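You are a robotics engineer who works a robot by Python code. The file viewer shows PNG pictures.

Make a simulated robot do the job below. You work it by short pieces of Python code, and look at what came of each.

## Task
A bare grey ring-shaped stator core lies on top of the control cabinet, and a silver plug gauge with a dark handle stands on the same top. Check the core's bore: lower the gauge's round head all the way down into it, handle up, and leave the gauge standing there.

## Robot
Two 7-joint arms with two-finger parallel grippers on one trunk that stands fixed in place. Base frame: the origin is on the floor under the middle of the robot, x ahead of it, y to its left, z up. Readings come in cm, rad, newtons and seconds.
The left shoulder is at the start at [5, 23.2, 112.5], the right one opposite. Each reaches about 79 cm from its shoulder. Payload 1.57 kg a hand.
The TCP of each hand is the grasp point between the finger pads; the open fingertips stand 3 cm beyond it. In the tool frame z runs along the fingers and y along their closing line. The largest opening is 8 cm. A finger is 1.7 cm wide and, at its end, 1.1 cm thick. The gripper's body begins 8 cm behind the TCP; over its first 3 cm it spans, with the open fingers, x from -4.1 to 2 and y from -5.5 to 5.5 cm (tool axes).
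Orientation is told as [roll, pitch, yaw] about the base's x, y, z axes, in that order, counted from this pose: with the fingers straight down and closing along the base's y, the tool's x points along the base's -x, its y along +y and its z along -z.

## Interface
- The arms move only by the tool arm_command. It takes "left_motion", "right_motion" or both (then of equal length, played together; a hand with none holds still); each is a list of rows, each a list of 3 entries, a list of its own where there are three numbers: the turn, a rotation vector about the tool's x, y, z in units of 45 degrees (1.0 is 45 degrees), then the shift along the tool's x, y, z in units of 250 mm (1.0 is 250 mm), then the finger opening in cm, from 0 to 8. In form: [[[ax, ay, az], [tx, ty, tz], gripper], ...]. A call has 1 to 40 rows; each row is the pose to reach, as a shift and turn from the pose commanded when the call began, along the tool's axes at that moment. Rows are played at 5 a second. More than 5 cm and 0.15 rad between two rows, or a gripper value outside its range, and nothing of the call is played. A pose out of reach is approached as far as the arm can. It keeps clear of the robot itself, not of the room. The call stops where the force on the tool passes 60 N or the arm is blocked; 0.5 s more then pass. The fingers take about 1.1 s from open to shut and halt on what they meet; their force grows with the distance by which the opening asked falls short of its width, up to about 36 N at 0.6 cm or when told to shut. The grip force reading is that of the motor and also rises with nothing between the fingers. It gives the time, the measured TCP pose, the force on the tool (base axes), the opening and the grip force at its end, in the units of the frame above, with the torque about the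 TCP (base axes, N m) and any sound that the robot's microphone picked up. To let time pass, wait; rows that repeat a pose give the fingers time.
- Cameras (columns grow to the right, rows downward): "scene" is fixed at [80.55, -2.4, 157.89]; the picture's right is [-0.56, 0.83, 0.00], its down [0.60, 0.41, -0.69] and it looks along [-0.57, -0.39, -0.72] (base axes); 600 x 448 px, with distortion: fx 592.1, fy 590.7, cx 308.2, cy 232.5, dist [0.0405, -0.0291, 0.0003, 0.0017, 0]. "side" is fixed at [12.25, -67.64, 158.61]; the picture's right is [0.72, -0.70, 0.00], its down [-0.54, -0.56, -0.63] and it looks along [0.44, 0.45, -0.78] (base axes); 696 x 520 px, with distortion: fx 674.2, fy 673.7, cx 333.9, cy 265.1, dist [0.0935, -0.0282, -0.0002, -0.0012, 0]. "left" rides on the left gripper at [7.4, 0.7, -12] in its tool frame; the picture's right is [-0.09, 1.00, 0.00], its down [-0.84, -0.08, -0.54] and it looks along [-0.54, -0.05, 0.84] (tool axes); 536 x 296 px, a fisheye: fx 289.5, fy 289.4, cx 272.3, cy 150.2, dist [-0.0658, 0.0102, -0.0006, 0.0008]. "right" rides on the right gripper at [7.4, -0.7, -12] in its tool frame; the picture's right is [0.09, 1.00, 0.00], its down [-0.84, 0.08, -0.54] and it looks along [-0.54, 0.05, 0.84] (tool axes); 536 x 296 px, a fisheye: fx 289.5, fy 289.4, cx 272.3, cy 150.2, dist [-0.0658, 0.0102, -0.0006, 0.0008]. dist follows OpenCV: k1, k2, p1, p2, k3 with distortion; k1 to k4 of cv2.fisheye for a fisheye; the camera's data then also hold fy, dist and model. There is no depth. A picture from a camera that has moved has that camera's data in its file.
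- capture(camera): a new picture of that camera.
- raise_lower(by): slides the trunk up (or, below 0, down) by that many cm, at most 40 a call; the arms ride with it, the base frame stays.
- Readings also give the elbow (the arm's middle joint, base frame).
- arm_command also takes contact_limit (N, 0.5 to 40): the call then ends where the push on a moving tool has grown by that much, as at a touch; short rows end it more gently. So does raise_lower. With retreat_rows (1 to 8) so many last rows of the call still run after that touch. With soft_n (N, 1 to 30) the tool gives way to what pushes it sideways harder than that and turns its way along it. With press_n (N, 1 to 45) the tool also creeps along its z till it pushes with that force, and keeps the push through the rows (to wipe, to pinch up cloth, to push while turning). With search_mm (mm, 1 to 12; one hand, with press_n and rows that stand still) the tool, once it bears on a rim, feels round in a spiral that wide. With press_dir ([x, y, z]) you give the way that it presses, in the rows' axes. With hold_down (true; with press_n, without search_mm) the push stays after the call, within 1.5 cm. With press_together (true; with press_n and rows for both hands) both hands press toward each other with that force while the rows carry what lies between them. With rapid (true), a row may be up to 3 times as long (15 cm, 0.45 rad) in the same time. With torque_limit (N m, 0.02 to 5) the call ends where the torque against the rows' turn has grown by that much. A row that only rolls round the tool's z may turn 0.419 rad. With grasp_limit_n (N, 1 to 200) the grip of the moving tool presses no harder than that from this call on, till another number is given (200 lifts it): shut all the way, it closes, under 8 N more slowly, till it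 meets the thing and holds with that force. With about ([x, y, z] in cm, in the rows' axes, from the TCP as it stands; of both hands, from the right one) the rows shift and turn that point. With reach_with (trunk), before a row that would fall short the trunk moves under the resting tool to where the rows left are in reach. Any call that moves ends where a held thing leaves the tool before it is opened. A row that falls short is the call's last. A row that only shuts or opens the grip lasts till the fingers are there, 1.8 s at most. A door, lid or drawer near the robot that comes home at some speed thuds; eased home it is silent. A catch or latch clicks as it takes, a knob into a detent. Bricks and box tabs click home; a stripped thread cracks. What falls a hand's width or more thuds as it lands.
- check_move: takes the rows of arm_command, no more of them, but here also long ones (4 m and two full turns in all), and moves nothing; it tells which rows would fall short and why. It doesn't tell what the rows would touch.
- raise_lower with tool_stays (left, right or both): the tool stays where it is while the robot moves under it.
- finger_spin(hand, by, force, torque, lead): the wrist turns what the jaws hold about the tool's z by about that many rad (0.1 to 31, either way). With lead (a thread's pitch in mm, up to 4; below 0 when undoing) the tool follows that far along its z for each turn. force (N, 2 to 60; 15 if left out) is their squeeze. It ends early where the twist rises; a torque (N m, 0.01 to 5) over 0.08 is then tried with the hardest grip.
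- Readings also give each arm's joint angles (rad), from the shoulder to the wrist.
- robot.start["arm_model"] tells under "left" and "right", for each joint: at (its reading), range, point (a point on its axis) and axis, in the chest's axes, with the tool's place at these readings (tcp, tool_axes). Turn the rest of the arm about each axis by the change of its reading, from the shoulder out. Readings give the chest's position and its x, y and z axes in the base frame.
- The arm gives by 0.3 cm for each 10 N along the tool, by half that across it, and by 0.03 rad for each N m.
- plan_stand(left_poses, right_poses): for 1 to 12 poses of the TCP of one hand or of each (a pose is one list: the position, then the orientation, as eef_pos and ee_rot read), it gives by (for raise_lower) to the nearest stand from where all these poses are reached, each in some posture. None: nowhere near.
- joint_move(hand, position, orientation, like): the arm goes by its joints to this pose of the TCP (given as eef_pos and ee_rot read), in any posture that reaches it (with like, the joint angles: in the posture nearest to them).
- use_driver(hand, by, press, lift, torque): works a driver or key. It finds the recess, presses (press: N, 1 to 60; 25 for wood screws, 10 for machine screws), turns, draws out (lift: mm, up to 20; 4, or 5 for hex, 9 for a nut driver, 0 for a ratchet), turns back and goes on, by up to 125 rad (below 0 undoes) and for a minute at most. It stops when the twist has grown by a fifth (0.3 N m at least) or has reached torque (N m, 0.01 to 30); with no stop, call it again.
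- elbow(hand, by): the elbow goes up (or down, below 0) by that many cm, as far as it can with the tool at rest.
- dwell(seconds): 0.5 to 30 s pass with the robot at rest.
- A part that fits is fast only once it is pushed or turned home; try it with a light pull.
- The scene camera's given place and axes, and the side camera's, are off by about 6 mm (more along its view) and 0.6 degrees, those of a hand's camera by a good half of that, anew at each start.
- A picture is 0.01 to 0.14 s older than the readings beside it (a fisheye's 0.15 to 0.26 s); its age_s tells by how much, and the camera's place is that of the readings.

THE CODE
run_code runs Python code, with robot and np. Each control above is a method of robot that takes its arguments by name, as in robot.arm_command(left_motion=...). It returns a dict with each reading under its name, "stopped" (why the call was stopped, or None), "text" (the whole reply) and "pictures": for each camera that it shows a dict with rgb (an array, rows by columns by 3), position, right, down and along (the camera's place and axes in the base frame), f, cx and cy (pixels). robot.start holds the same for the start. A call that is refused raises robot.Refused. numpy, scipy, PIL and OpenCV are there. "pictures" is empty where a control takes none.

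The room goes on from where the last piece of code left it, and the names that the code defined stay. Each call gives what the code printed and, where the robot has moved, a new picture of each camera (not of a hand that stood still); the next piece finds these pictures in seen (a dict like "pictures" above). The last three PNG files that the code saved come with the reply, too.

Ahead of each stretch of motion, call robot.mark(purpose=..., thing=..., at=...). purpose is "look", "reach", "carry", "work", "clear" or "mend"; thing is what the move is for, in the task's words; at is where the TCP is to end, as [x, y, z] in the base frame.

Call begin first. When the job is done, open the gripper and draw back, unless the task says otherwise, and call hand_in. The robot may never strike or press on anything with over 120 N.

Request:
begin()

```text
The code runs in /workdir/runs/start0.
clock: 0.0
left_eef_pos: [41.04, -1.98, 113.05]
left_ee_rot: [-0.001, -0.001, 0.0]
left_wrist_force: [0.2, -0.6, -0.4]
left_ft_torque: [-0.01, 0.02, 0.0]
left_grip_width: 7.98
left_grasp_force: 0.1
left_joint angles: [1.929, 0.059, -1.3, 1.272, -1.295, 1.941, -1.827]
left_elbow: [32.5, 23.0, 123.37]
right_eef_pos: [28.06, -38.23, 104.61]
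right_ee_rot: [0.0, 0.0, -0.001]
right_wrist_force: [0.1, -0.6, -0.4]
right_ft_torque: [0.01, -0.01, 0.0]
right_grip_width: 8.0
right_grasp_force: 0.0
right_joint angles: [0.377, 2.119, -0.173, 2.176, 2.128, -1.48, 0.426]
right_elbow: [1.32, -48.55, 127.18]
trunk travel left (down, up): [-29.3, 15.0]
chest position: [-0.08, 0.1, 112.48]
chest axes: [[1.0, 0.0004, 0.0], [-0.0004, 1.0, 0.0], [0.0, 0.0, 1.0]]
at 0 s; pictures: scene, right, left, side
```

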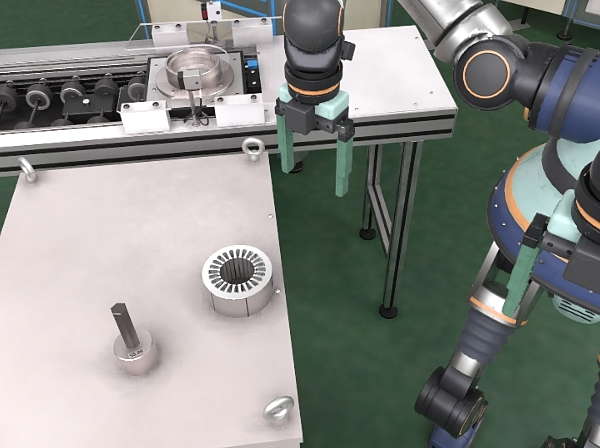

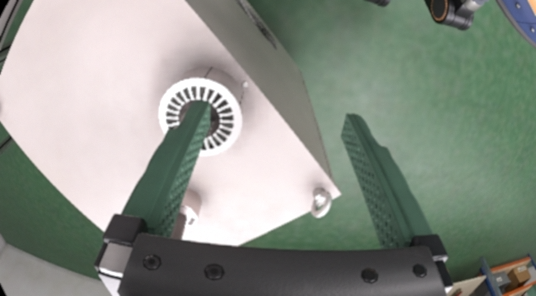

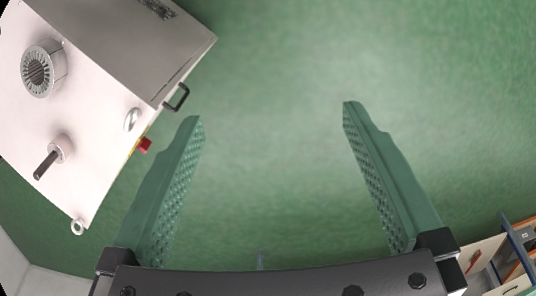

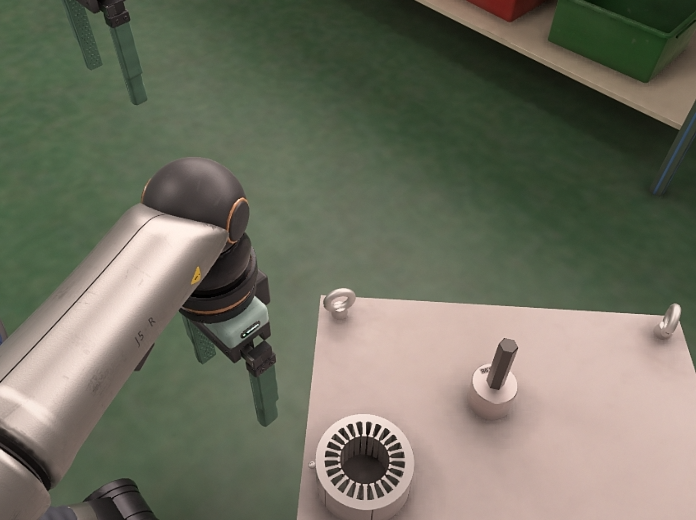

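```python
import cv2, os
from PIL import Image
S=robot.start
print(S.keys())
P=S['pictures']
for k,v in P.items():
    print(k,{a:(b if a!='rgb' else b.shape) for a,b in v.items()})
def crop(p,x0,y0,x1,y1,s,name):
    im=Image.fromarray(p['rgb'].astype(np.uint8)).crop((x0,y0,x1,y1)).resize(((x1-x0)*s,(y1-y0)*s),Image.BICUBIC)
    im.save(name)
crop(P['scene'],90,220,300,390,5,'a.png')
crop(P['side'],300,320,540,520,5,'b.png')
print(S['arm_model'])
```

```text
dict_keys(['stopped', 'text', 'clock', 'left_eef_pos', 'left_ee_rot', 'left_wrist_force', 'left_ft_torque', 'left_grip_width', 'left_grasp_force', 'left_joint angles', 'left_elbow', 'right_eef_pos', 'right_ee_rot', 'right_wrist_force', 'right_ft_torque', 'right_grip_width', 'right_grasp_force', 'right_joint angles', 'right_elbow', 'trunk travel left (down, up)', 'chest position', 'chest axes', 'pictures', 'arm_model'])
scene {'position': array([ 80.55,  -2.4 , 157.89]), 'right': array([-0.5606,  0.8281,  0.    ]), 'down': array([ 0.5985,  0.4052, -0.6911]), 'along': array([-0.5723, -0.3874, -0.7228]), 'f': 592.1, 'cx': 308.2, 'cy': 232.5, 'fy': 590.7, 'dist': array([ 0.0405, -0.0291,  0.0003,  0.0017,  0.    ]), 'model': 'radial', 'age_s': 0.029, 'rgb': (448, 600, 3)}
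right {'position': array([ 20.51, -39.05, 116.68]), 'right': array([-0.0941,  0.9956,  0.001 ]), 'down': array([0.8368, 0.0786, 0.5418]), 'along': array([ 0.5392,  0.0518, -0.8405]), 'f': 289.5, 'cx': 272.3, 'cy': 150.2, 'fy': 289.4, 'dist': array([-0.0658,  0.0102, -0.0006,  0.0008]), 'model': 'fisheye', 'age_s': 0.194, 'rgb': (296, 536, 3)}
left {'position': array([ 33.74,  -1.27, 125.09]), 'right': array([9.010e-02, 9.959e-01, 6.000e-04]), 'down': array([ 0.838 , -0.0762,  0.5404]), 'along': array([ 0.5382, -0.0481, -0.8415]), 'f': 289.5, 'cx': 272.3, 'cy': 150.2, 'fy': 289.4, 'dist': array([-0.0658,  0.0102, -0.0006,  0.0008]), 'model': 'fisheye', 'age_s': 0.206, 'rgb': (296, 536, 3)}
side {'position': array([ 12.25, -67.64, 158.61]), 'right': array([ 0.7158, -0.6983,  0.    ]), 'down': array([-0.5416, -0.5551, -0.6312]), 'along': array([ 0.4408,  0.4518, -0.7756]), 'f': 674.2, 'cx': 333.9, 'cy': 265.1, 'fy': 673.7, 'dist': array([ 0.0935, -0.0282, -0.0002, -0.0012,  0.    ]), 'model': 'radial', 'age_s': 0.014, 'rgb': (520, 696, 3)}
{'left': {'at': [1.92824, 0.05917, -1.29975, 1.27147, -1.29486, 1.94081, -1.82771], 'range': [[-1.15192, 2.96706], [-0.40143, 2.56563], [-2.56563, 2.56563], [0.03491, 2.51327], [-2.86234, 2.86234], [-2.00713, 2.00713], [-3.00197, 3.00197]], 'point': [[5.0, 16.77, 0.0], [5.0, 23.21, 0.0], [13.26, 23.73, 3.09], [32.46, 23.03, 10.83], [36.43, 15.48, 14.63], [41.03, -1.99, 21.64], [41.03, -1.99, 16.14]], 'axis': [[0.0, -1.0, 0.0], [-0.3498, 0.0, 0.9368], [-0.9352, -0.0591, -0.3492], [0.3519, -0.2673, -0.8971], [-0.2372, 0.9016, -0.3617], [0.9671, 0.2544, -0.0001], [0.0, 0.0, 1.0]], 'slides': [False, False, False, False, False, False, False], 'tcp': [41.03, -1.99, 0.64], 'tool_axes': [[-1.0, -0.0004, 0.0], [-0.0004, 1.0, 0.0], [0.0, 0.0, -1.0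]]}, 'right': {'at': [0.37664, 2.11883, -0.17279, 2.17608, 2.12791, -1.48039, 0.42621], 'range': [[-1.15192, 2.96706], [-0.40143, 2.56563], [-2.56563, 2.56563], [0.03491, 2.51327], [-2.86234, 2.86234], [-2.00713, 2.00713], [-3.00197, 3.00197]], 'point': [[5.0, -16.77, 0.0], [5.0, -23.21, 0.0], [3.31, -30.75, 4.28], [1.3, -48.53, 14.72], [10.36, -46.27, 14.95], [27.93, -38.29, 13.21], [27.93, -38.29, 7.71]], 'axis': [[0.0, -1.0, 0.0], [-0.9299, 0.0, -0.3678], [-0.1916, -0.8536, 0.4845], [-0.1493, 0.5132, 0.8452], [0.9067, 0.412, -0.09], [0.4137, -0.9104, 0.0003], [0.0005, -0.0001, -1.0]], 'slides': [False, False, False, False, False, False, False], 'tcp': [27.94, -38.29, -7.79], 'tool_axes': [[-1.0, -0.0003, -0.0005], [-0.0003, 1.0, -0.0001], [0.0005, -0.0001, -1.0]]}}
at 0 s; pictures: a.png, b.png
```

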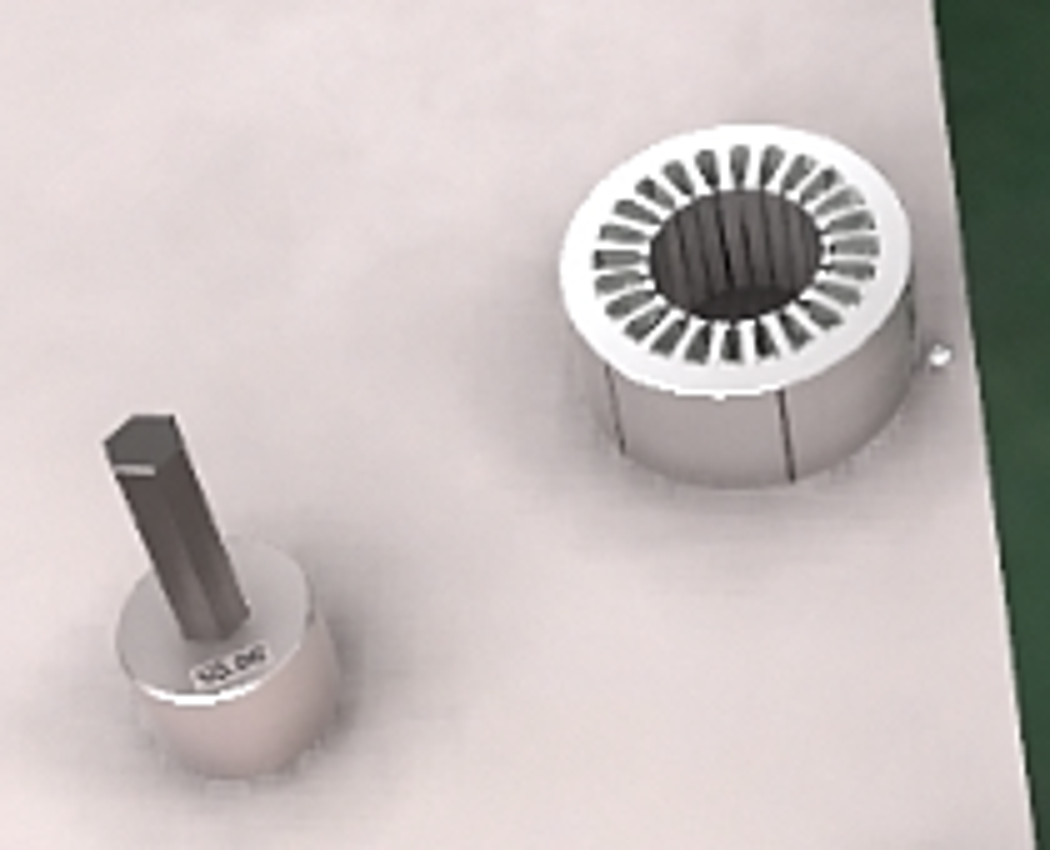

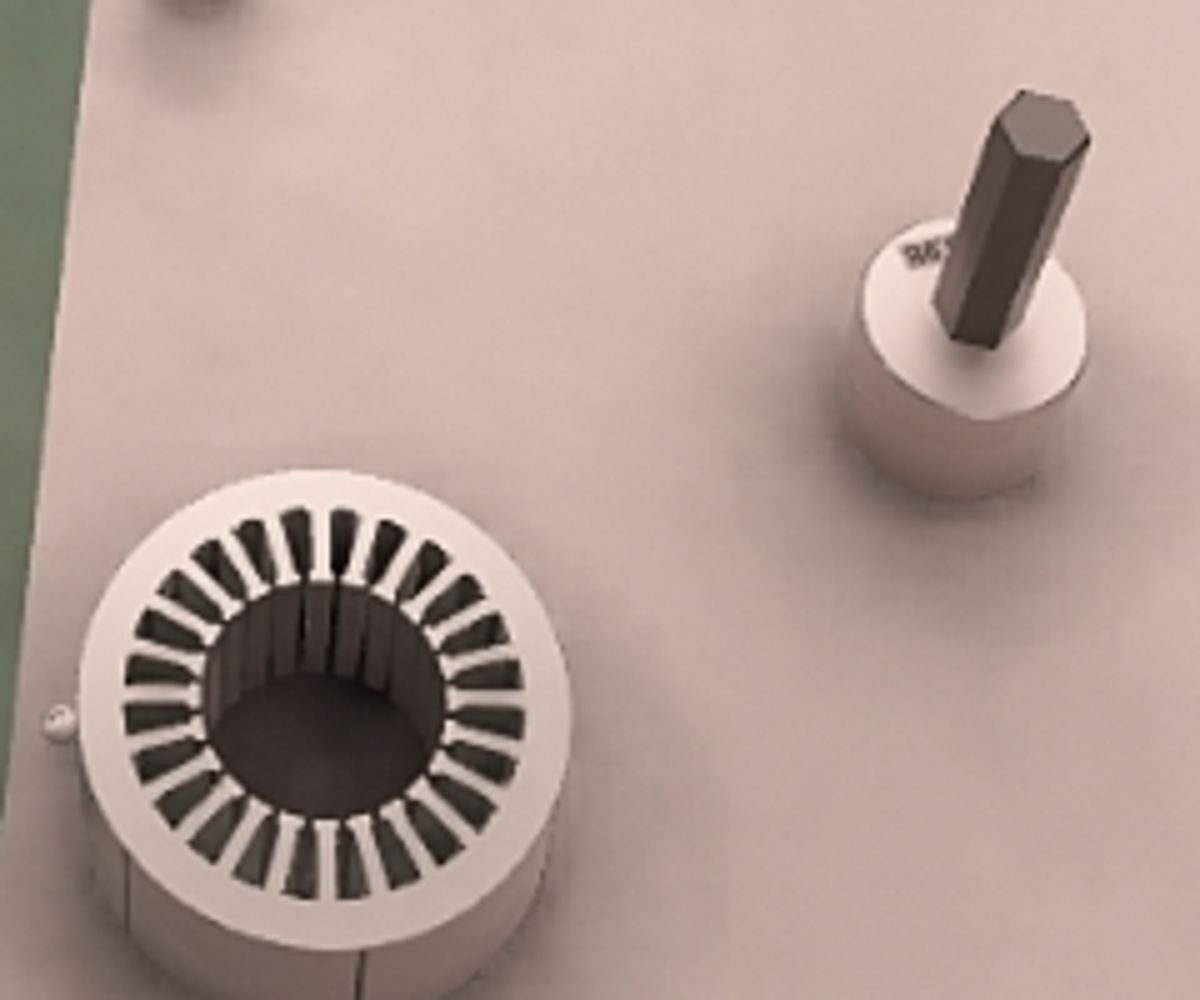

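```python
from scipy.optimize import least_squares
from scipy.spatial.transform import Rotation as Rot
def KK(p): return np.array([[p['f'],0,p['cx']],[0,p['fy'],p['cy']],[0,0,1.]])
def RR(p):
    R=np.array([p['right'],p['down'],p['along']],float)
    u,s,vt=np.linalg.svd(R); return u@vt
def proj(p,X):
    X=np.atleast_2d(np.array(X,float)); c=(X-p['position'])@RR(p).T
    if p['model']=='fisheye':
        uv,_=cv2.fisheye.projectPoints(c.reshape(-1,1,3),np.zeros(3),np.zeros(3),KK(p),np.array(p['dist'],float))
    else:
        uv,_=cv2.projectPoints(c.reshape(-1,1,3),np.zeros(3),np.zeros(3),KK(p),np.array(p['dist'],float))
    return uv.reshape(-1,2)
def ray(p,uv):
    uv=np.array(uv,float).reshape(-1,1,2)
    if p['model']=='fisheye': n=cv2.fisheye.undistortPoints(uv,KK(p),np.array(p['dist'],float))
    else: n=cv2.undistortPoints(uv,KK(p),np.array(p['dist'],float))
    n=n.reshape(-1,2); d=np.c_[n,np.ones(len(n))]@RR(p)
    return d/np.linalg.norm(d,axis=1)[:,None]
def tri(obs):
    A=np.zeros((3,3));b=np.zeros(3)
    for p,uv in obs:
        d=ray(p,uv)[0];M=np.eye(3)-np.outer(d,d);A+=M;b+=M@p['position']
    X=np.linalg.solve(A,b)
    return X,[np.round(proj(p,X)[0]-uv,1) for p,uv in obs]
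def onz(p,uv,z):
    d=ray(p,uv);return p['position']+d*((z-p['position'][2])/d[:,2])[:,None]
sc=lambda x,y:(90+(x+.5)/5-.5,220+(y+.5)/5-.5)
sd=lambda x,y:(300+(x+.5)/5-.5,320+(y+.5)/5-.5)
print('core top',tri([(P['scene'],sc(737,255)),(P['side'],sd(325,700))]))
print('handle top',tri([(P['scene'],sc(143,441)),(P['side'],sd(1043,126))]))
print('head top',tri([(P['scene'],sc(215,617)),(P['side'],sd(975,318))]))
print('screw',tri([(P['scene'],sc(938,355)),(P['side'],sd(59,721))]))
print('corner',tri([(P['scene'],(302,441)),(P['side'],(321,295))]))
crop(P['right'],140,50,360,250,5,'a.png')
crop(P['left'],0,20,200,250,5,'b.png')
```

```text
core top (array([ 36.41841979, -46.94417764,  84.5458498 ]), [array([-4.1,  0.4]), array([-5.8, -0.2])])
handle top (array([ 55.34571892, -51.22868587,  92.66861469]), [array([-4.1, -0.1]), array([-4.8,  0.5])])
head top (array([ 55.28196147, -51.24548631,  83.95766943]), [array([-4.2,  0. ]), array([-4.9,  0.3])])
screw (array([ 33.10285135, -41.50166913,  79.67438987]), [array([-3.6,  0.6]), array([-5.1, -0.3])])
corner (array([ 51.83489214, -23.5518707 ,  78.96533466]), [array([-4. ,  0.7]), array([-3.8, -0.3])])
at 0 s; pictures: a.png, b.png
```

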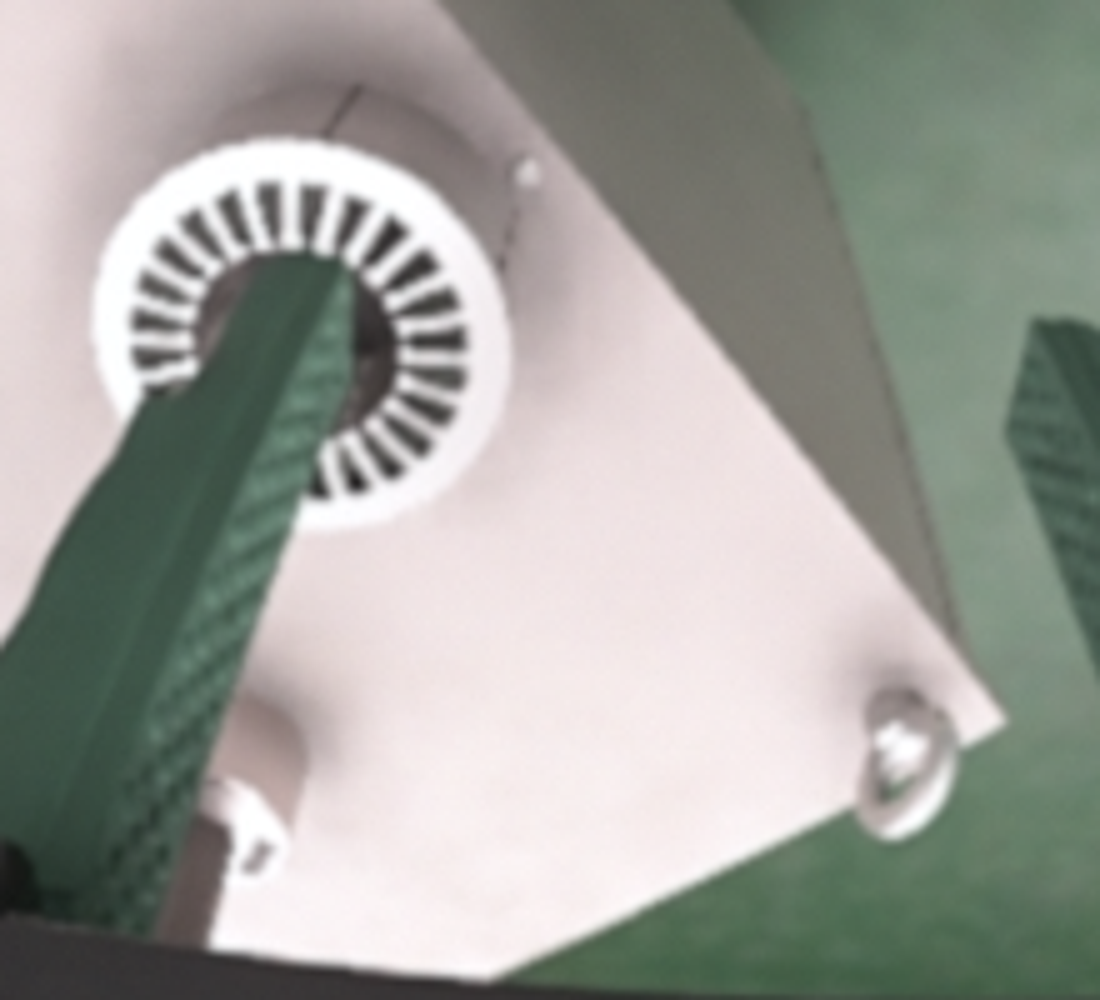

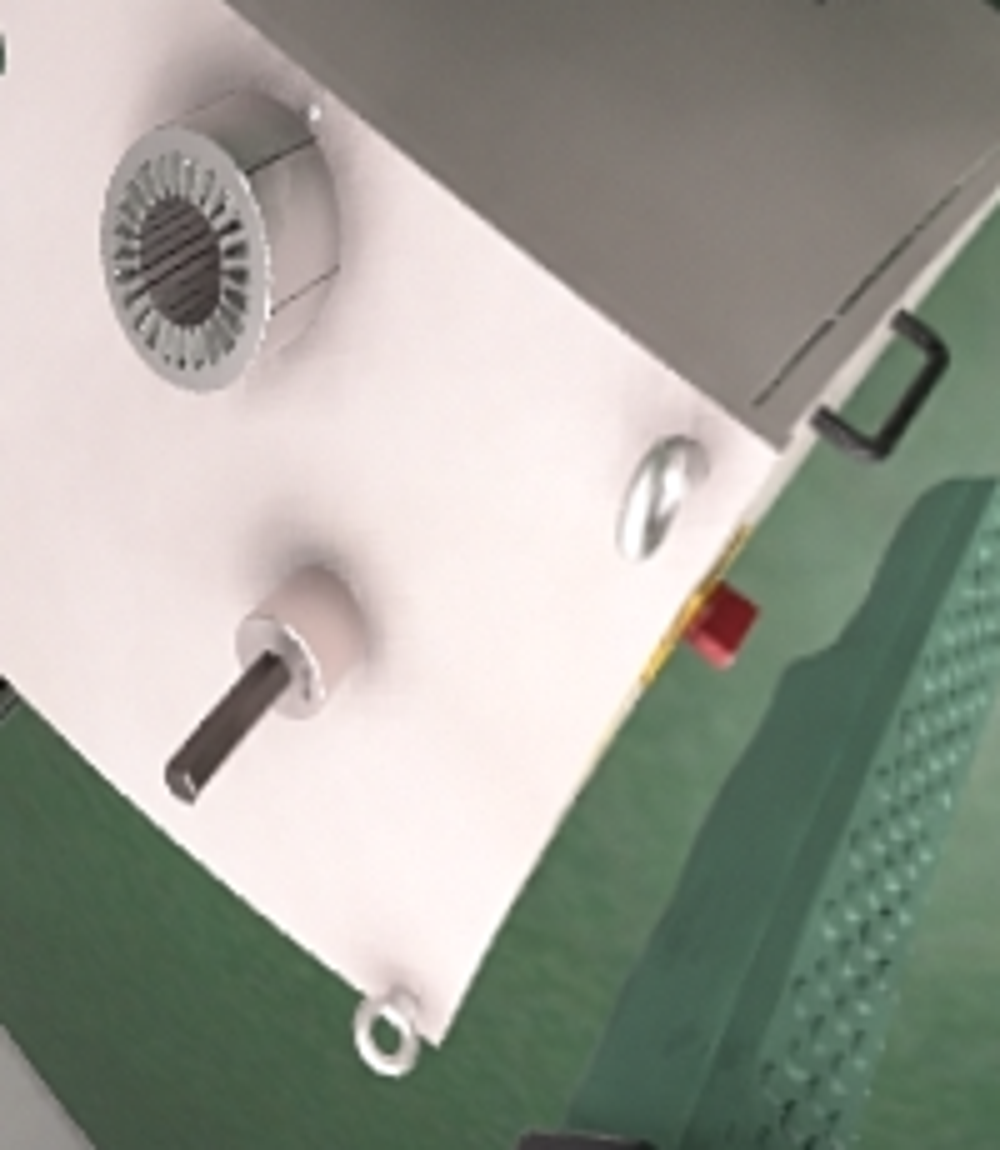

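```python
rt=lambda x,y:(140+(x+.5)/5-.5,50+(y+.5)/5-.5)
lf=lambda x,y:(0+(x+.5)/5-.5,20+(y+.5)/5-.5)
obs={'core':{'scene':sc(737,255),'side':sd(325,699),'right':rt(298,342),'left':lf(181,261)},
'htop':{'scene':sc(143,441),'side':sd(1043,126),'left':lf(181,783)},
'head':{'scene':sc(215,617),'side':sd(975,318),'left':lf(281,667)},
'screw':{'scene':sc(938,355),'side':sd(59,721),'right':rt(527,170),'left':lf(315,112)},
'corner':{'scene':(302,441),'side':(321,295),'right':rt(1008,720),'left':lf(783,455)},
'corner2':{'side':(679,317),'left':lf(438,1048)}}
def adj(p,d):
    q=dict(p);R=RR(p)@Rot.from_rotvec(d[3:]).as_matrix().T
    q['position']=p['position']+d[:3];q['right'],q['down'],q['along']=R;return q
cams=['scene','side','right','left']
sig={'scene':(0.5,0.008),'side':(0.5,0.008),'right':(0.25,0.005),'left':(0.25,0.005)}
names=list(obs)
x0=np.r_[np.zeros(24),np.concatenate([tri([(P[c],uv) for c,uv in obs[n].items()])[0] for n in names])]
def res(x):
    r=[];C={}
    for i,c in enumerate(cams):
        d=x[6*i:6*i+6];C[c]=adj(P[c],d);r+=list(d[:3]/sig[c][0])+list(d[3:]/sig[c][1])
    for j,n in enumerate(names):
        for c,uv in obs[n].items(): r+=list((proj(C[c],x[24+3*j:27+3*j])[0]-uv)/(0.5 if 'corner' not in n else 1.0))
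    return np.array(r)
o=least_squares(res,x0)
print(np.round(o.x[:24].reshape(4,6),3));
for j,n in enumerate(names):print(n,np.round(o.x[24+3*j:27+3*j],2))
print(np.round(o.fun[24:],1))
C0={c:adj(P[c],o.x[6*i:6*i+6]) for i,c in enumerate(cams)}
X={n:o.x[24+3*j:27+3*j] for j,n in enumerate(names)}
hx=onz(C0['side'],[sd(*q) for q in [(1023,91),(1071,99),(1090,137),(1064,162),(1016,154),(996,118)]],X['htop'][2])
d=hx-hx.mean(0);print(np.round(np.linalg.norm(d,axis=1),2),np.round(np.degrees(np.arctan2(d[:,1],d[:,0])),1))
for nm,pts,z in [('outer',[(79,700),(571,710),(325,469),(325,949)],X['core'][2]),('inner',[(204,700),(446,700),(325,582),(325,819)],X['core'][2]),('head',[(863,305),(1087,330),(985,419)],X['head'][2])]:
    h=onz(C0['side'],[sd(*q) for q in pts],z);c=X['core'] if nm!='head' else X['head']
    print(nm,np.round(np.linalg.norm(h-c,axis=1),2))
crop(P['side'],460,325,530,425,10,'a.png')
crop(P['scene'],100,295,170,380,10,'b.png')
```

```text
[[ 0.235 -0.373 -0.276 -0.002 -0.005  0.008]
 [ 0.2    0.262 -0.291  0.001 -0.003 -0.   ]
 [-0.051 -0.204  0.159 -0.003  0.     0.001]
 [-0.058  0.231 -0.018  0.004 -0.    -0.003]]
core [ 37.2  -47.11  84.58]
htop [ 56.09 -51.28  92.63]
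head [ 56.06 -51.32  83.95]
screw [ 33.87 -41.74  79.77]
corner [ 52.41 -23.91  79.23]
corner2 [ 85.68 -61.58  79.32]
[-0.2  0.  -0.5 -0.1 -0.7  0.3  0.6 -0.1  0.3  0.2  0.2  0.1 -0.3  0.2
 -0.4  0.3 -0.3 -0.1 -0.6 -0.3  0.4 -0.   0.6 -0.   0.3 -0.1 -0.2 -0.2
 -0.6 -0.8  0.2  0.2  0.6 -0.3  1.3  0.5  0.  -0.  -0.  -0.1]
[1.01 1.07 1.04 0.99 1.04 1.06] [  63.1    0.6  -59.3 -116.2 -179.4  123.3]
outer [5.56 5.6  5.68 5.58]
inner [2.72 2.78 2.81 2.75]
head [2.71 2.73 2.76]
at 0 s; pictures: a.png, b.png
```

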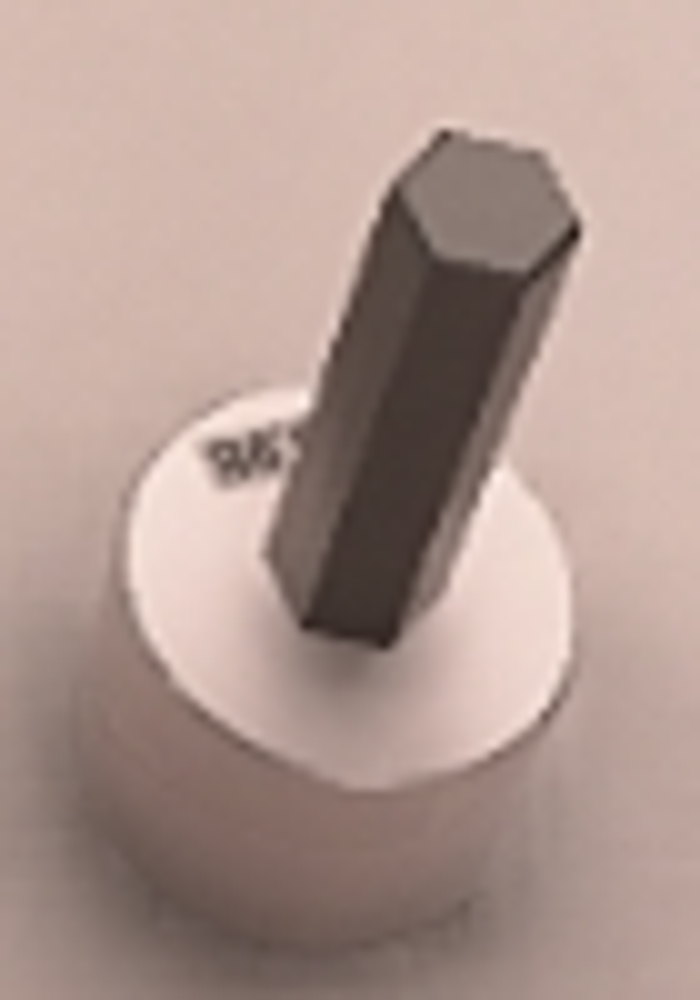

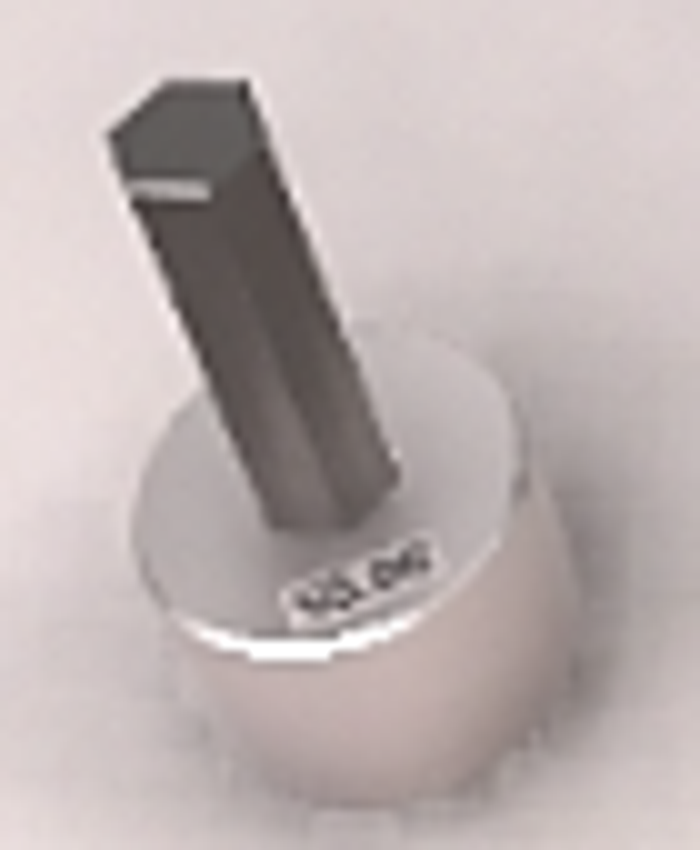

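```python
R0=np.diag([-1.,1,-1])
def Rm(rpy): return Rot.from_euler('xyz',rpy).as_matrix()@R0
cmd={'p':np.array(S['right_eef_pos'],float),'R':Rm(S['right_ee_rot']),'g':8.0}
def row(p,R,g):
    return [list(map(float,Rot.from_matrix(cmd['R'].T@R).as_rotvec()/(np.pi/4))),list(map(float,cmd['R'].T@(np.array(p)-cmd['p'])/25)),float(g)]
def slerp(Ra,Rb,s): return Ra@Rot.from_rotvec(Rot.from_matrix(Ra.T@Rb).as_rotvec()*s).as_matrix()
for lean in [0,5,8,10,15]:
    Rg=Rm([0,-np.radians(lean),np.radians(2)]);pg=np.array([56.08,-51.3,89.3])
    pts=[pg-8*Rg[:,2],pg,pg+[0,0,7.5],[37.2,-47.1,96.8],[37.2,-47.1,89.3]]
    r=robot.check_move(right_motion=[row(p,Rg,5) for p in pts])
    print(lean,r['text'])
```

```text
0 right hand would fall short: row 1, 2, 3 (row 1: joint 1, 2 at its end (1 is at the shoulder); short by 1.6 cm and 0.0 rad; another posture of the arm reaches the last pose; with reach_with the robot looks for a place from which the rows are in reach)
5 every row is in reach
8 every row is in reach
10 every row is in reach
15 every row is in reach
at 0 s; pictures: scene, side
```

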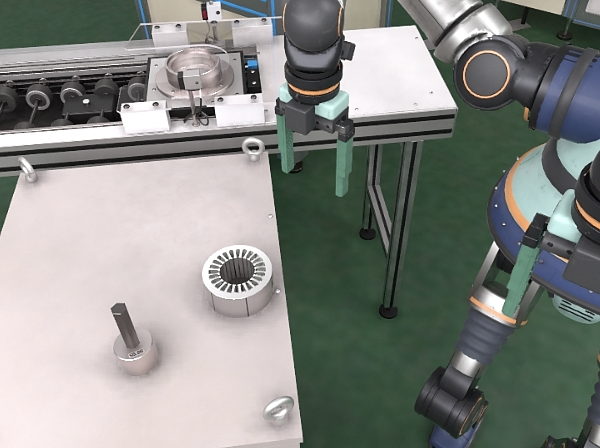

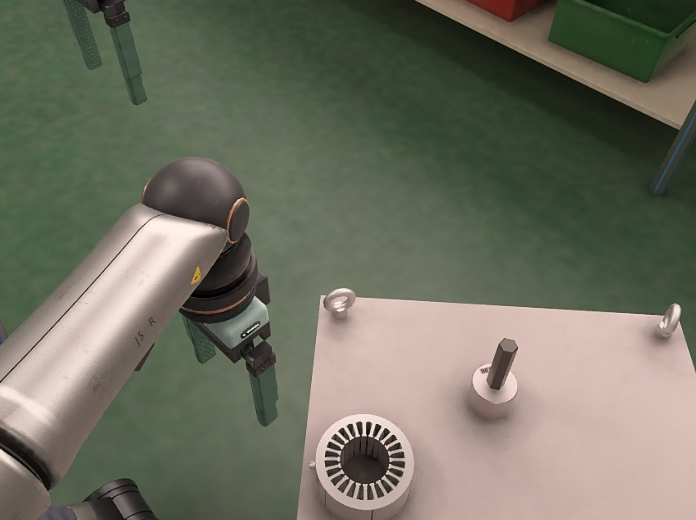

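```python
from scipy.ndimage import map_coordinates, gaussian_filter1d
def avgcap(c,n=4):
    ps=[robot.capture(camera=c)['pictures'][c] for _ in range(n)]
    q=dict(ps[0]);q['rgb']=np.mean([p['rgb'].astype(float) for p in ps],0);return q
A={c:avgcap(c) for c in cams}
def circ(c,r,th): return np.c_[c[0]+r*np.cos(th),c[1]+r*np.sin(th),np.full(len(th),c[2])]
def edges(p,img,c,r,th,sign,w=2.5,thr=6):
    g=img.astype(float).mean(2);uv=proj(p,circ(c,r,th));t=proj(p,circ(c,r,th+1e-3))-uv
    n=np.c_[t[:,1],-t[:,0]];n/=np.linalg.norm(n,axis=1)[:,None]
    n*=np.sign(((uv-proj(p,c))*n).sum(1))[:,None]
    s=np.arange(-w,w+.01,.1);out=[]
    for a,b,tt in zip(uv,n,th):
        q=a+s[:,None]*b
        if q.min()<1 or q[:,0].max()>g.shape[1]-2 or q[:,1].max()>g.shape[0]-2: continue
        v=map_coordinates(g,[q[:,1],q[:,0]],order=1)
        d=gaussian_filter1d(v,5,order=1,mode='nearest')*10;d=np.abs(d) if sign==0 else d*sign
        i=d.argmax()
        if d[i]>thr and 3<i<len(s)-4: out.append(q[i])
    return np.array(out).reshape(-1,2)
def fitc(p,uv,z,c0,r0):
    h=onz(p,uv,z)
    o=least_squares(lambda x:np.linalg.norm(h[:,:2]-x[:2],axis=1)-x[2],[c0[0],c0[1],r0],loss='cauchy',f_scale=0.03)
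    return o.x,np.median(np.abs(o.fun)),np.abs(o.fun)<0.08
th=np.linspace(0,2*np.pi,240,endpoint=False)
E={}
for c in cams:
    for nm,cc,r,sg in [('outer',X['core'],5.6,-1 if c!='left' else 0),('inner',X['core'],2.76,1),('head',X['head'],2.68,-1)]:
        if c=='right' and nm=='head':continue
        uv=edges(C0[c],A[c]['rgb'],cc,r,th,sg,thr=5 if nm!='inner' else 25)
        if len(uv)<10:continue
        x,e,ok=fitc(C0[c],uv,cc[2],cc,r);E[c,nm]=uv[ok];print(c,nm,len(uv),ok.sum(),np.round(x,3),round(e,3))
def show(p,box,s,name,curves=[],pts=[],img=None,gain=None):
    x0,y0,x1,y1=box;im=(p['rgb'] if img is None else img)[y0:y1,x0:x1].astype(np.float32)
    if gain: im=(im-gain[0])*255/(gain[1]-gain[0])
    im=np.clip(cv2.resize(im,None,fx=s,fy=s,interpolation=cv2.INTER_CUBIC),0,255).astype(np.uint8).copy()
    for cu in curves:
        for u in proj(p,cu): cv2.circle(im,(int(round((u[0]-x0+.5)*s-.5)),int(round((u[1]-y0+.5)*s-.5))),1,(255,0,0),-1)
    for pp in pts:
        for u in pp: cv2.circle(im,(int(round((u[0]-x0+.5)*s-.5)),int(round((u[1]-y0+.5)*s-.5))),1,(0,0,255),-1)
    Image.fromarray(im).save(name)
t2=th[::5]
show(C0['side'],(455,330,535,430),10,'a.png',[circ(X['head'],2.7,t2),circ([*X['head'][:2],79.4],2.7,t2)],img=A['side']['rgb'],gain=(70,220))
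show(C0['scene'],(100,295,170,385),10,'b.png',[circ(X['head'],2.7,t2),circ([*X['head'][:2],79.4],2.7,t2)],img=A['scene']['rgb'],gain=(100,240))
show(C0['scene'],(190,235,290,330),9,'c.png',[circ(X['core'],5.6,t2),circ([*X['core'][:2],79.4],5.6,t2)],img=A['scene']['rgb'])
```

```text
scene outer 240 216 [ 37.176 -47.18    5.623] 0.025
scene inner 233 223 [ 37.169 -47.182   2.781] 0.021
scene head 144 99 [ 56.127 -51.237   2.784] 0.028
side outer 240 240 [ 37.211 -47.071   5.605] 0.011
side inner 201 201 [ 37.214 -47.069   2.808] 0.01
side head 205 189 [ 56.139 -51.259   2.716] 0.013
right outer 204 195 [ 37.328 -47.2     5.645] 0.022
right inner 184 177 [ 37.337 -47.192   2.745] 0.02
left outer 239 158 [ 37.177 -47.306   5.675] 0.048
left inner 183 150 [ 37.178 -47.403   2.782] 0.038
left head 97 56 [ 56.129 -51.042   2.602] 0.062
at 0 s; pictures: a.png, b.png, c.png
```

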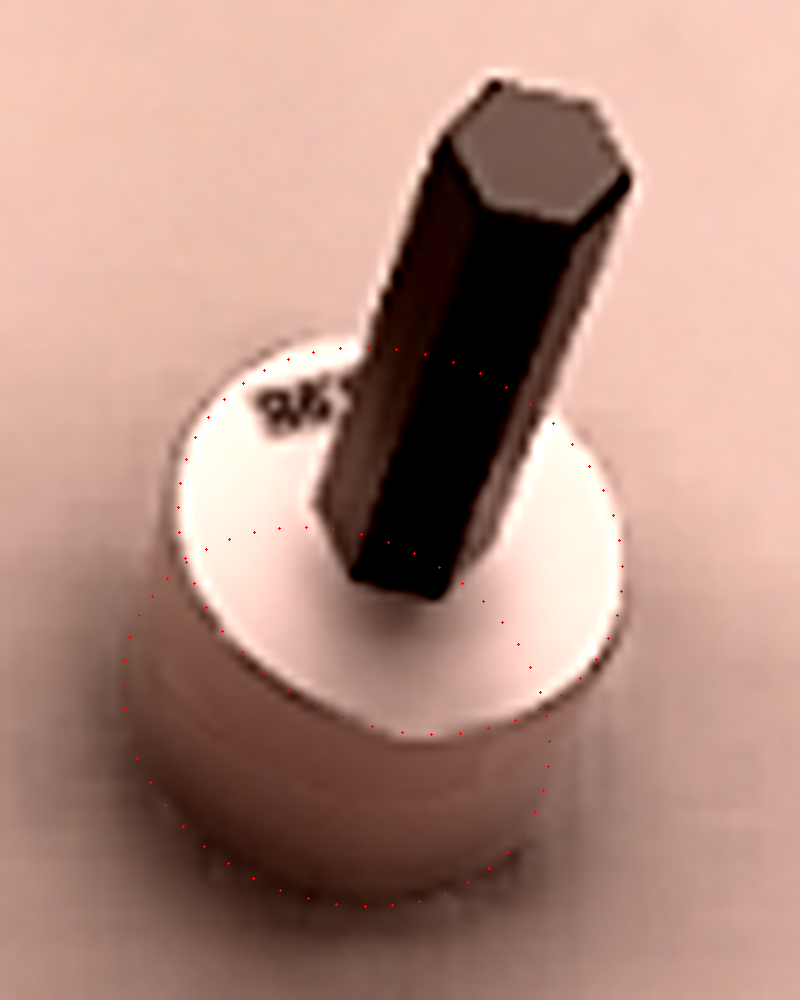

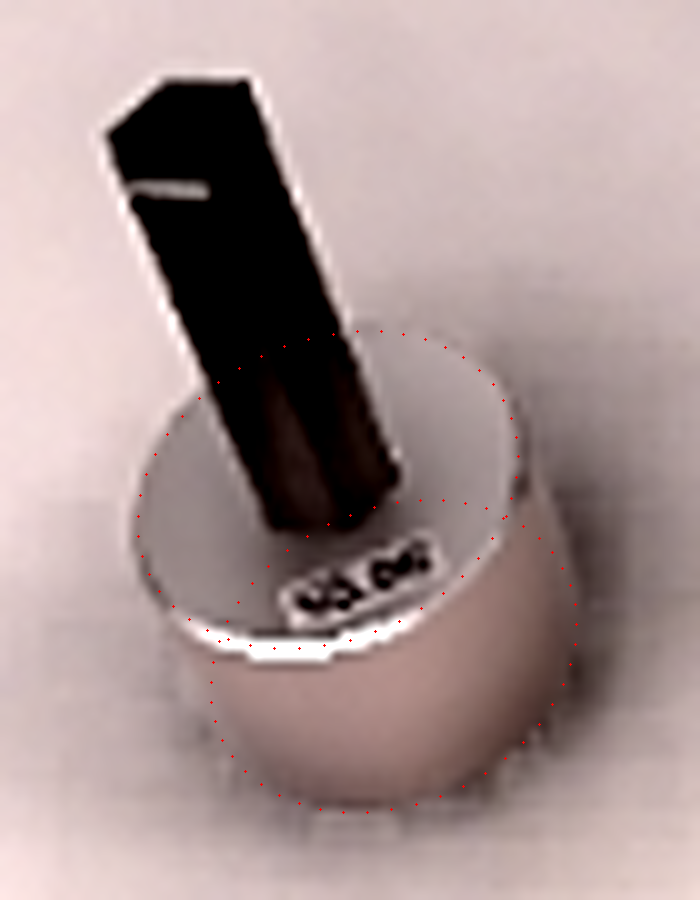

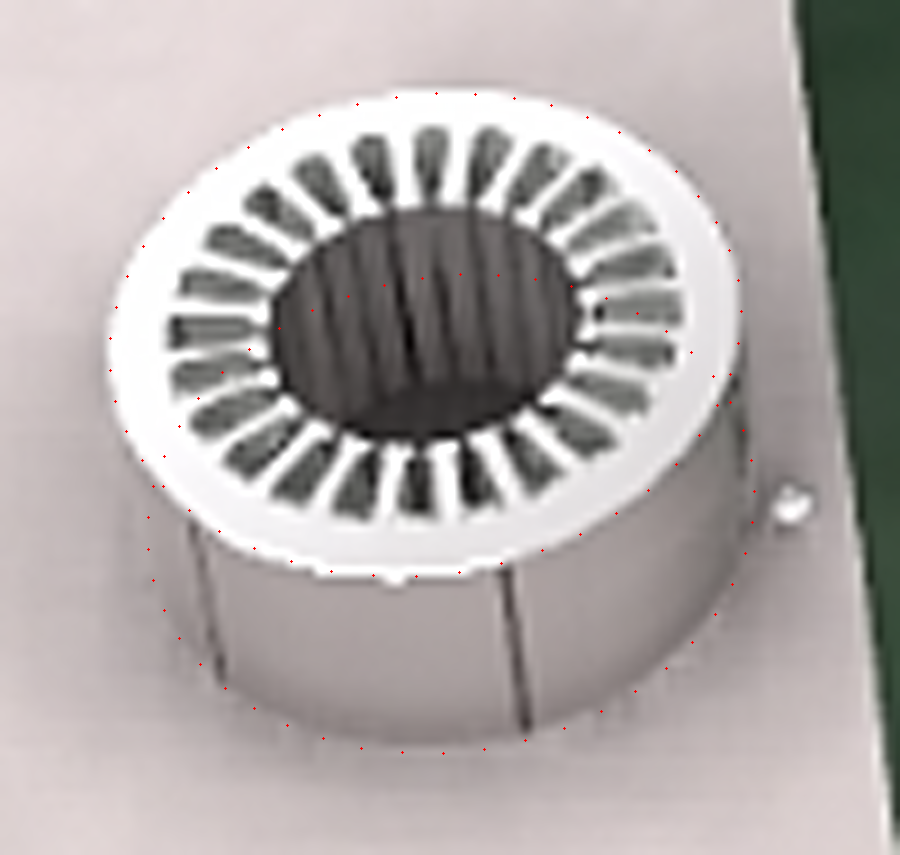

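```python
from math import comb
def bez(ps,s):
    n=len(ps)-1;return sum(comb(n,i)*(1-s)**(n-i)*s**i*np.array(p,float) for i,p in enumerate(ps))
def path(ctrl,R,g,n):
    ps=[cmd['p']]+list(ctrl);u=np.linspace(0,1,400);Q=np.array([bez(ps,s) for s in u])
    L=np.r_[0,np.cumsum(np.linalg.norm(np.diff(Q,axis=0),axis=1))];L=L/L[-1] if L[-1]>1e-9 else u
    out=[]
    for i in range(1,n+1):
        t=i/n;s=t*t*(3-2*t);out.append((bez(ps,np.interp(s,L,u)),slerp(cmd['R'],R,s),cmd['g']+(g-cmd['g'])*s))
    return out
LOG=[]
def play(poses,**kw):
    r=robot.arm_command(right_motion=[row(*q) for q in poses],**kw)
    if r['stopped'] is None: cmd['p'],cmd['R'],cmd['g']=np.array(poses[-1][0],float),poses[-1][1],poses[-1][2]
    else: cmd['p'],cmd['R']=np.array(r['right_eef_pos'],float),Rm(r['right_ee_rot'])
    LOG.append(r);print(r['text']);return r
Rg=Rm([0,-np.radians(8),np.radians(2)]);pg=np.array([56.12,-51.27,89.3])
pre=pg-8*Rg[:,2]
pl=path([pre+[-5,2,7],pre],Rg,5.0,13)
print(robot.check_move(right_motion=[row(*q) for q in pl])['text'])
robot.mark(purpose='reach',thing='plug gauge',at=[float(v) for v in pg])
r=play(pl)
```

```text
every row is in reach
clock: 3.1
left_eef_pos: [41.04, -1.98, 113.05]
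left_ee_rot: [-0.001, -0.001, 0.002]
left_wrist_force: [1.0, -1.1, 0.2]
left_ft_torque: [-0.01, 0.01, 0.01]
left_grip_width: 7.98
left_grasp_force: 0.1
left_joint angles: [1.929, 0.059, -1.3, 1.272, -1.295, 1.941, -1.827]
left_elbow: [32.5, 23.0, 123.37]
right_eef_pos: [54.91, -51.34, 97.38]
right_ee_rot: [-0.002, -0.142, 0.038]
right_wrist_force: [0.0, -0.1, 0.5]
right_ft_torque: [-0.04, 0.0, -0.03]
right_grip_width: 4.94
right_grasp_force: 0.0
right_joint angles: [-1.063, 2.365, 0.538, 0.785, 2.334, -1.271, -0.29]
right_elbow: [24.52, -43.13, 121.37]
right joints allow a turn about the tool's z of: [3.316, -2.793]
trunk travel left (down, up): [-29.3, 15.0]
chest position: [-0.08, 0.1, 112.48]
chest axes: [[1.0, 0.0, 0.0], [0.0, 1.0, 0.0], [0.0, 0.0, 1.0]]
at 3 s; pictures: scene, right, side
```

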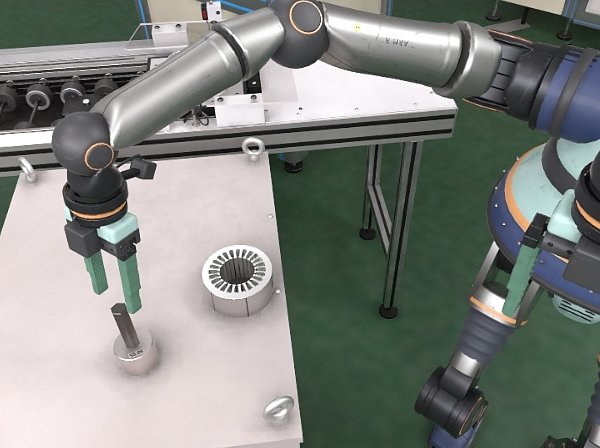

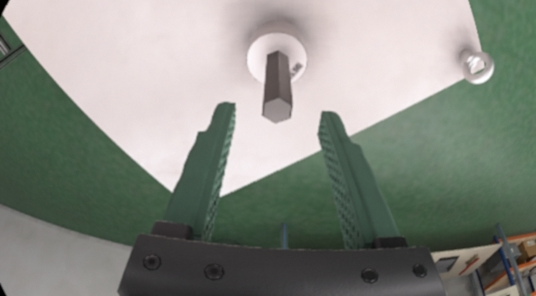

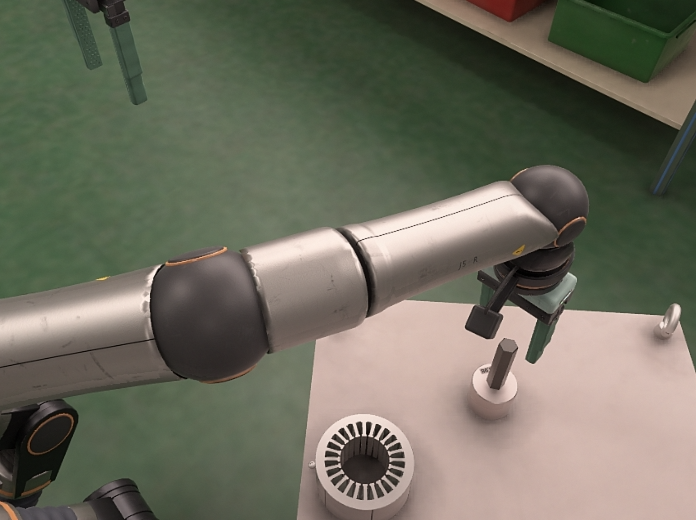

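```python
B={c:avgcap(c) for c in ['scene','side','right']};rB=r
D={c:o.x[6*i:6*i+6].copy() for i,c in enumerate(cams)}
def tips(r,hand='right'):
    R=Rm(r[hand+'_ee_rot']);p=np.array(r[hand+'_eef_pos']);w=r[hand+'_grip_width']/2;out=[]
    for s in (-1,1):
        c=np.array([[-.85,s*w,3],[.85,s*w,3],[.85,s*(w+1.1),3],[-.85,s*(w+1.1),3],[-.85,s*w,3]])
        for a,b in zip(c[:-1],c[1:]):
            out+=list(np.linspace(a,b,8));out+=list(np.linspace(a,a-[0,0,2],6))
    return p+np.array(out)@R.T
hexp=lambda c:circ(c,1.05,np.radians(2+60*np.arange(6)))
cv=[tips(r),hexp(X['htop']),circ([56.13,-51.26,83.95],2.72,t2)]
show(B['right'],(195,5,365,165),6,'a.png',cv)
show(C0['side'],(460,300,580,425),8,'b.png',cv,img=B['side']['rgb'])
show(C0['scene'],(70,250,170,380),8,'c.png',cv,img=B['scene']['rgb'])
```

```text
at 3 s; pictures: a.png, b.png, c.png
```

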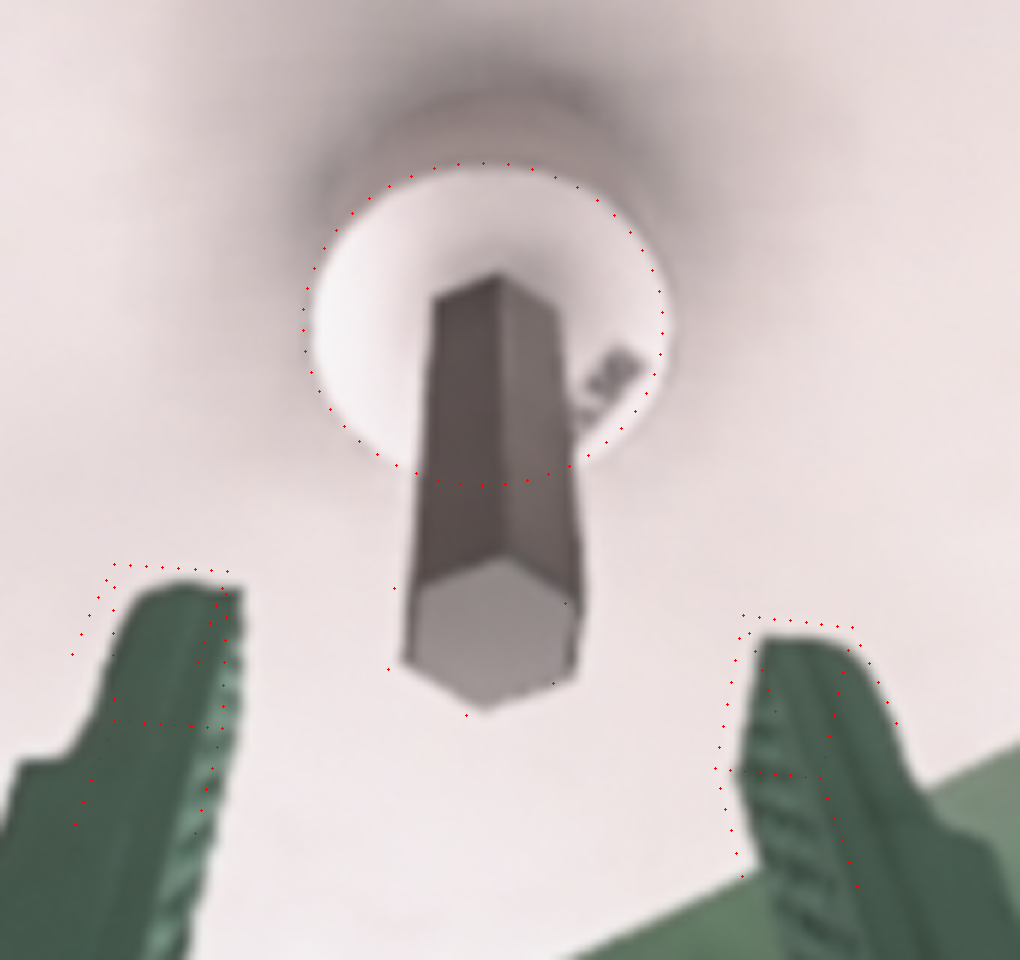

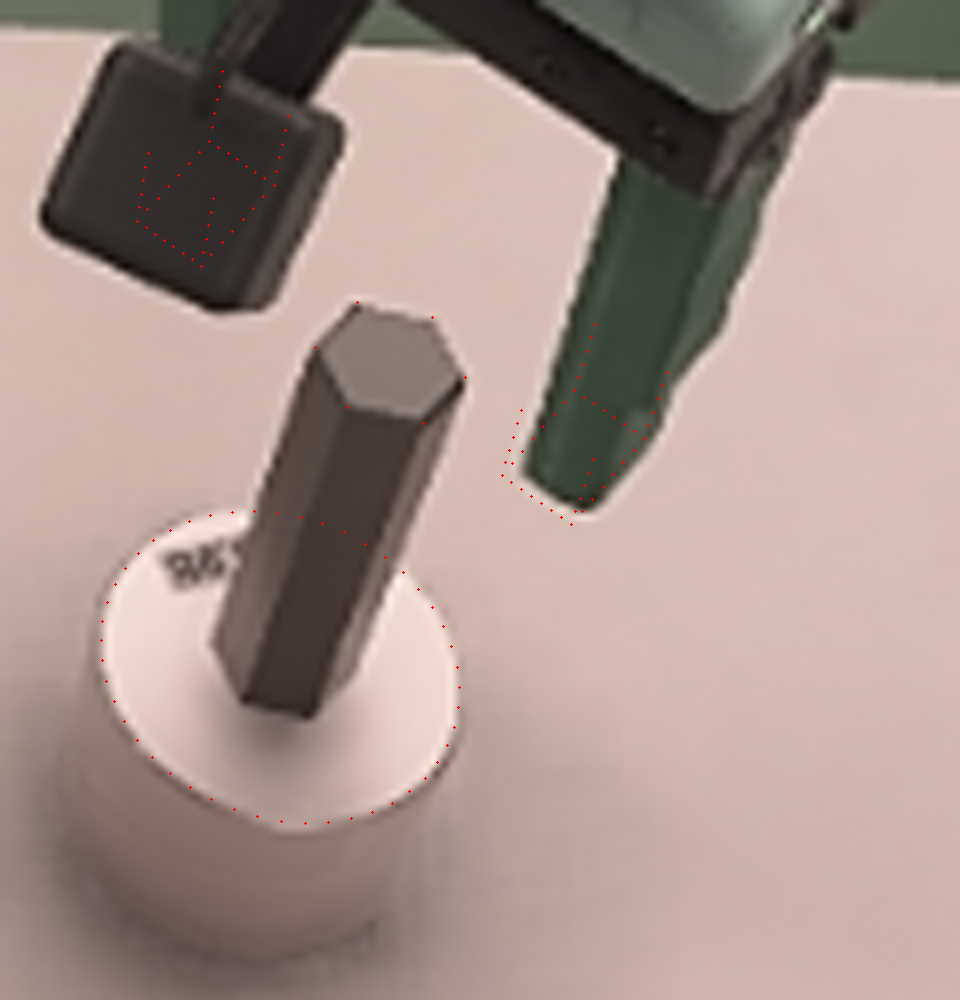

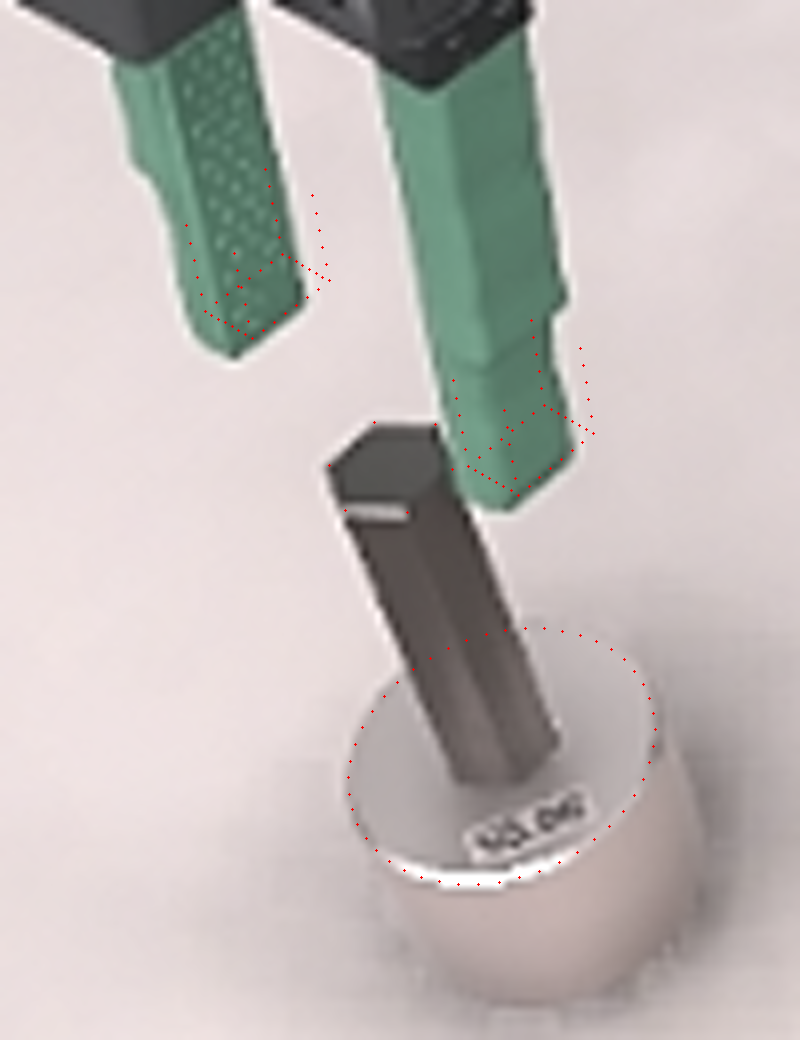

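```python
show(C0['scene'],(270,140,360,205),11,'a.png',[tips(S)],img=A['scene']['rgb'])
show(C0['side'],(180,330,290,435),9,'b.png',[tips(S)],img=A['side']['rgb'],gain=(20,150))
show(C0['side'],(70,35,160,115),11,'c.png',[tips(S,'left')],img=A['side']['rgb'],gain=(20,120))
```

```text
at 3 s; pictures: a.png, b.png, c.png
```

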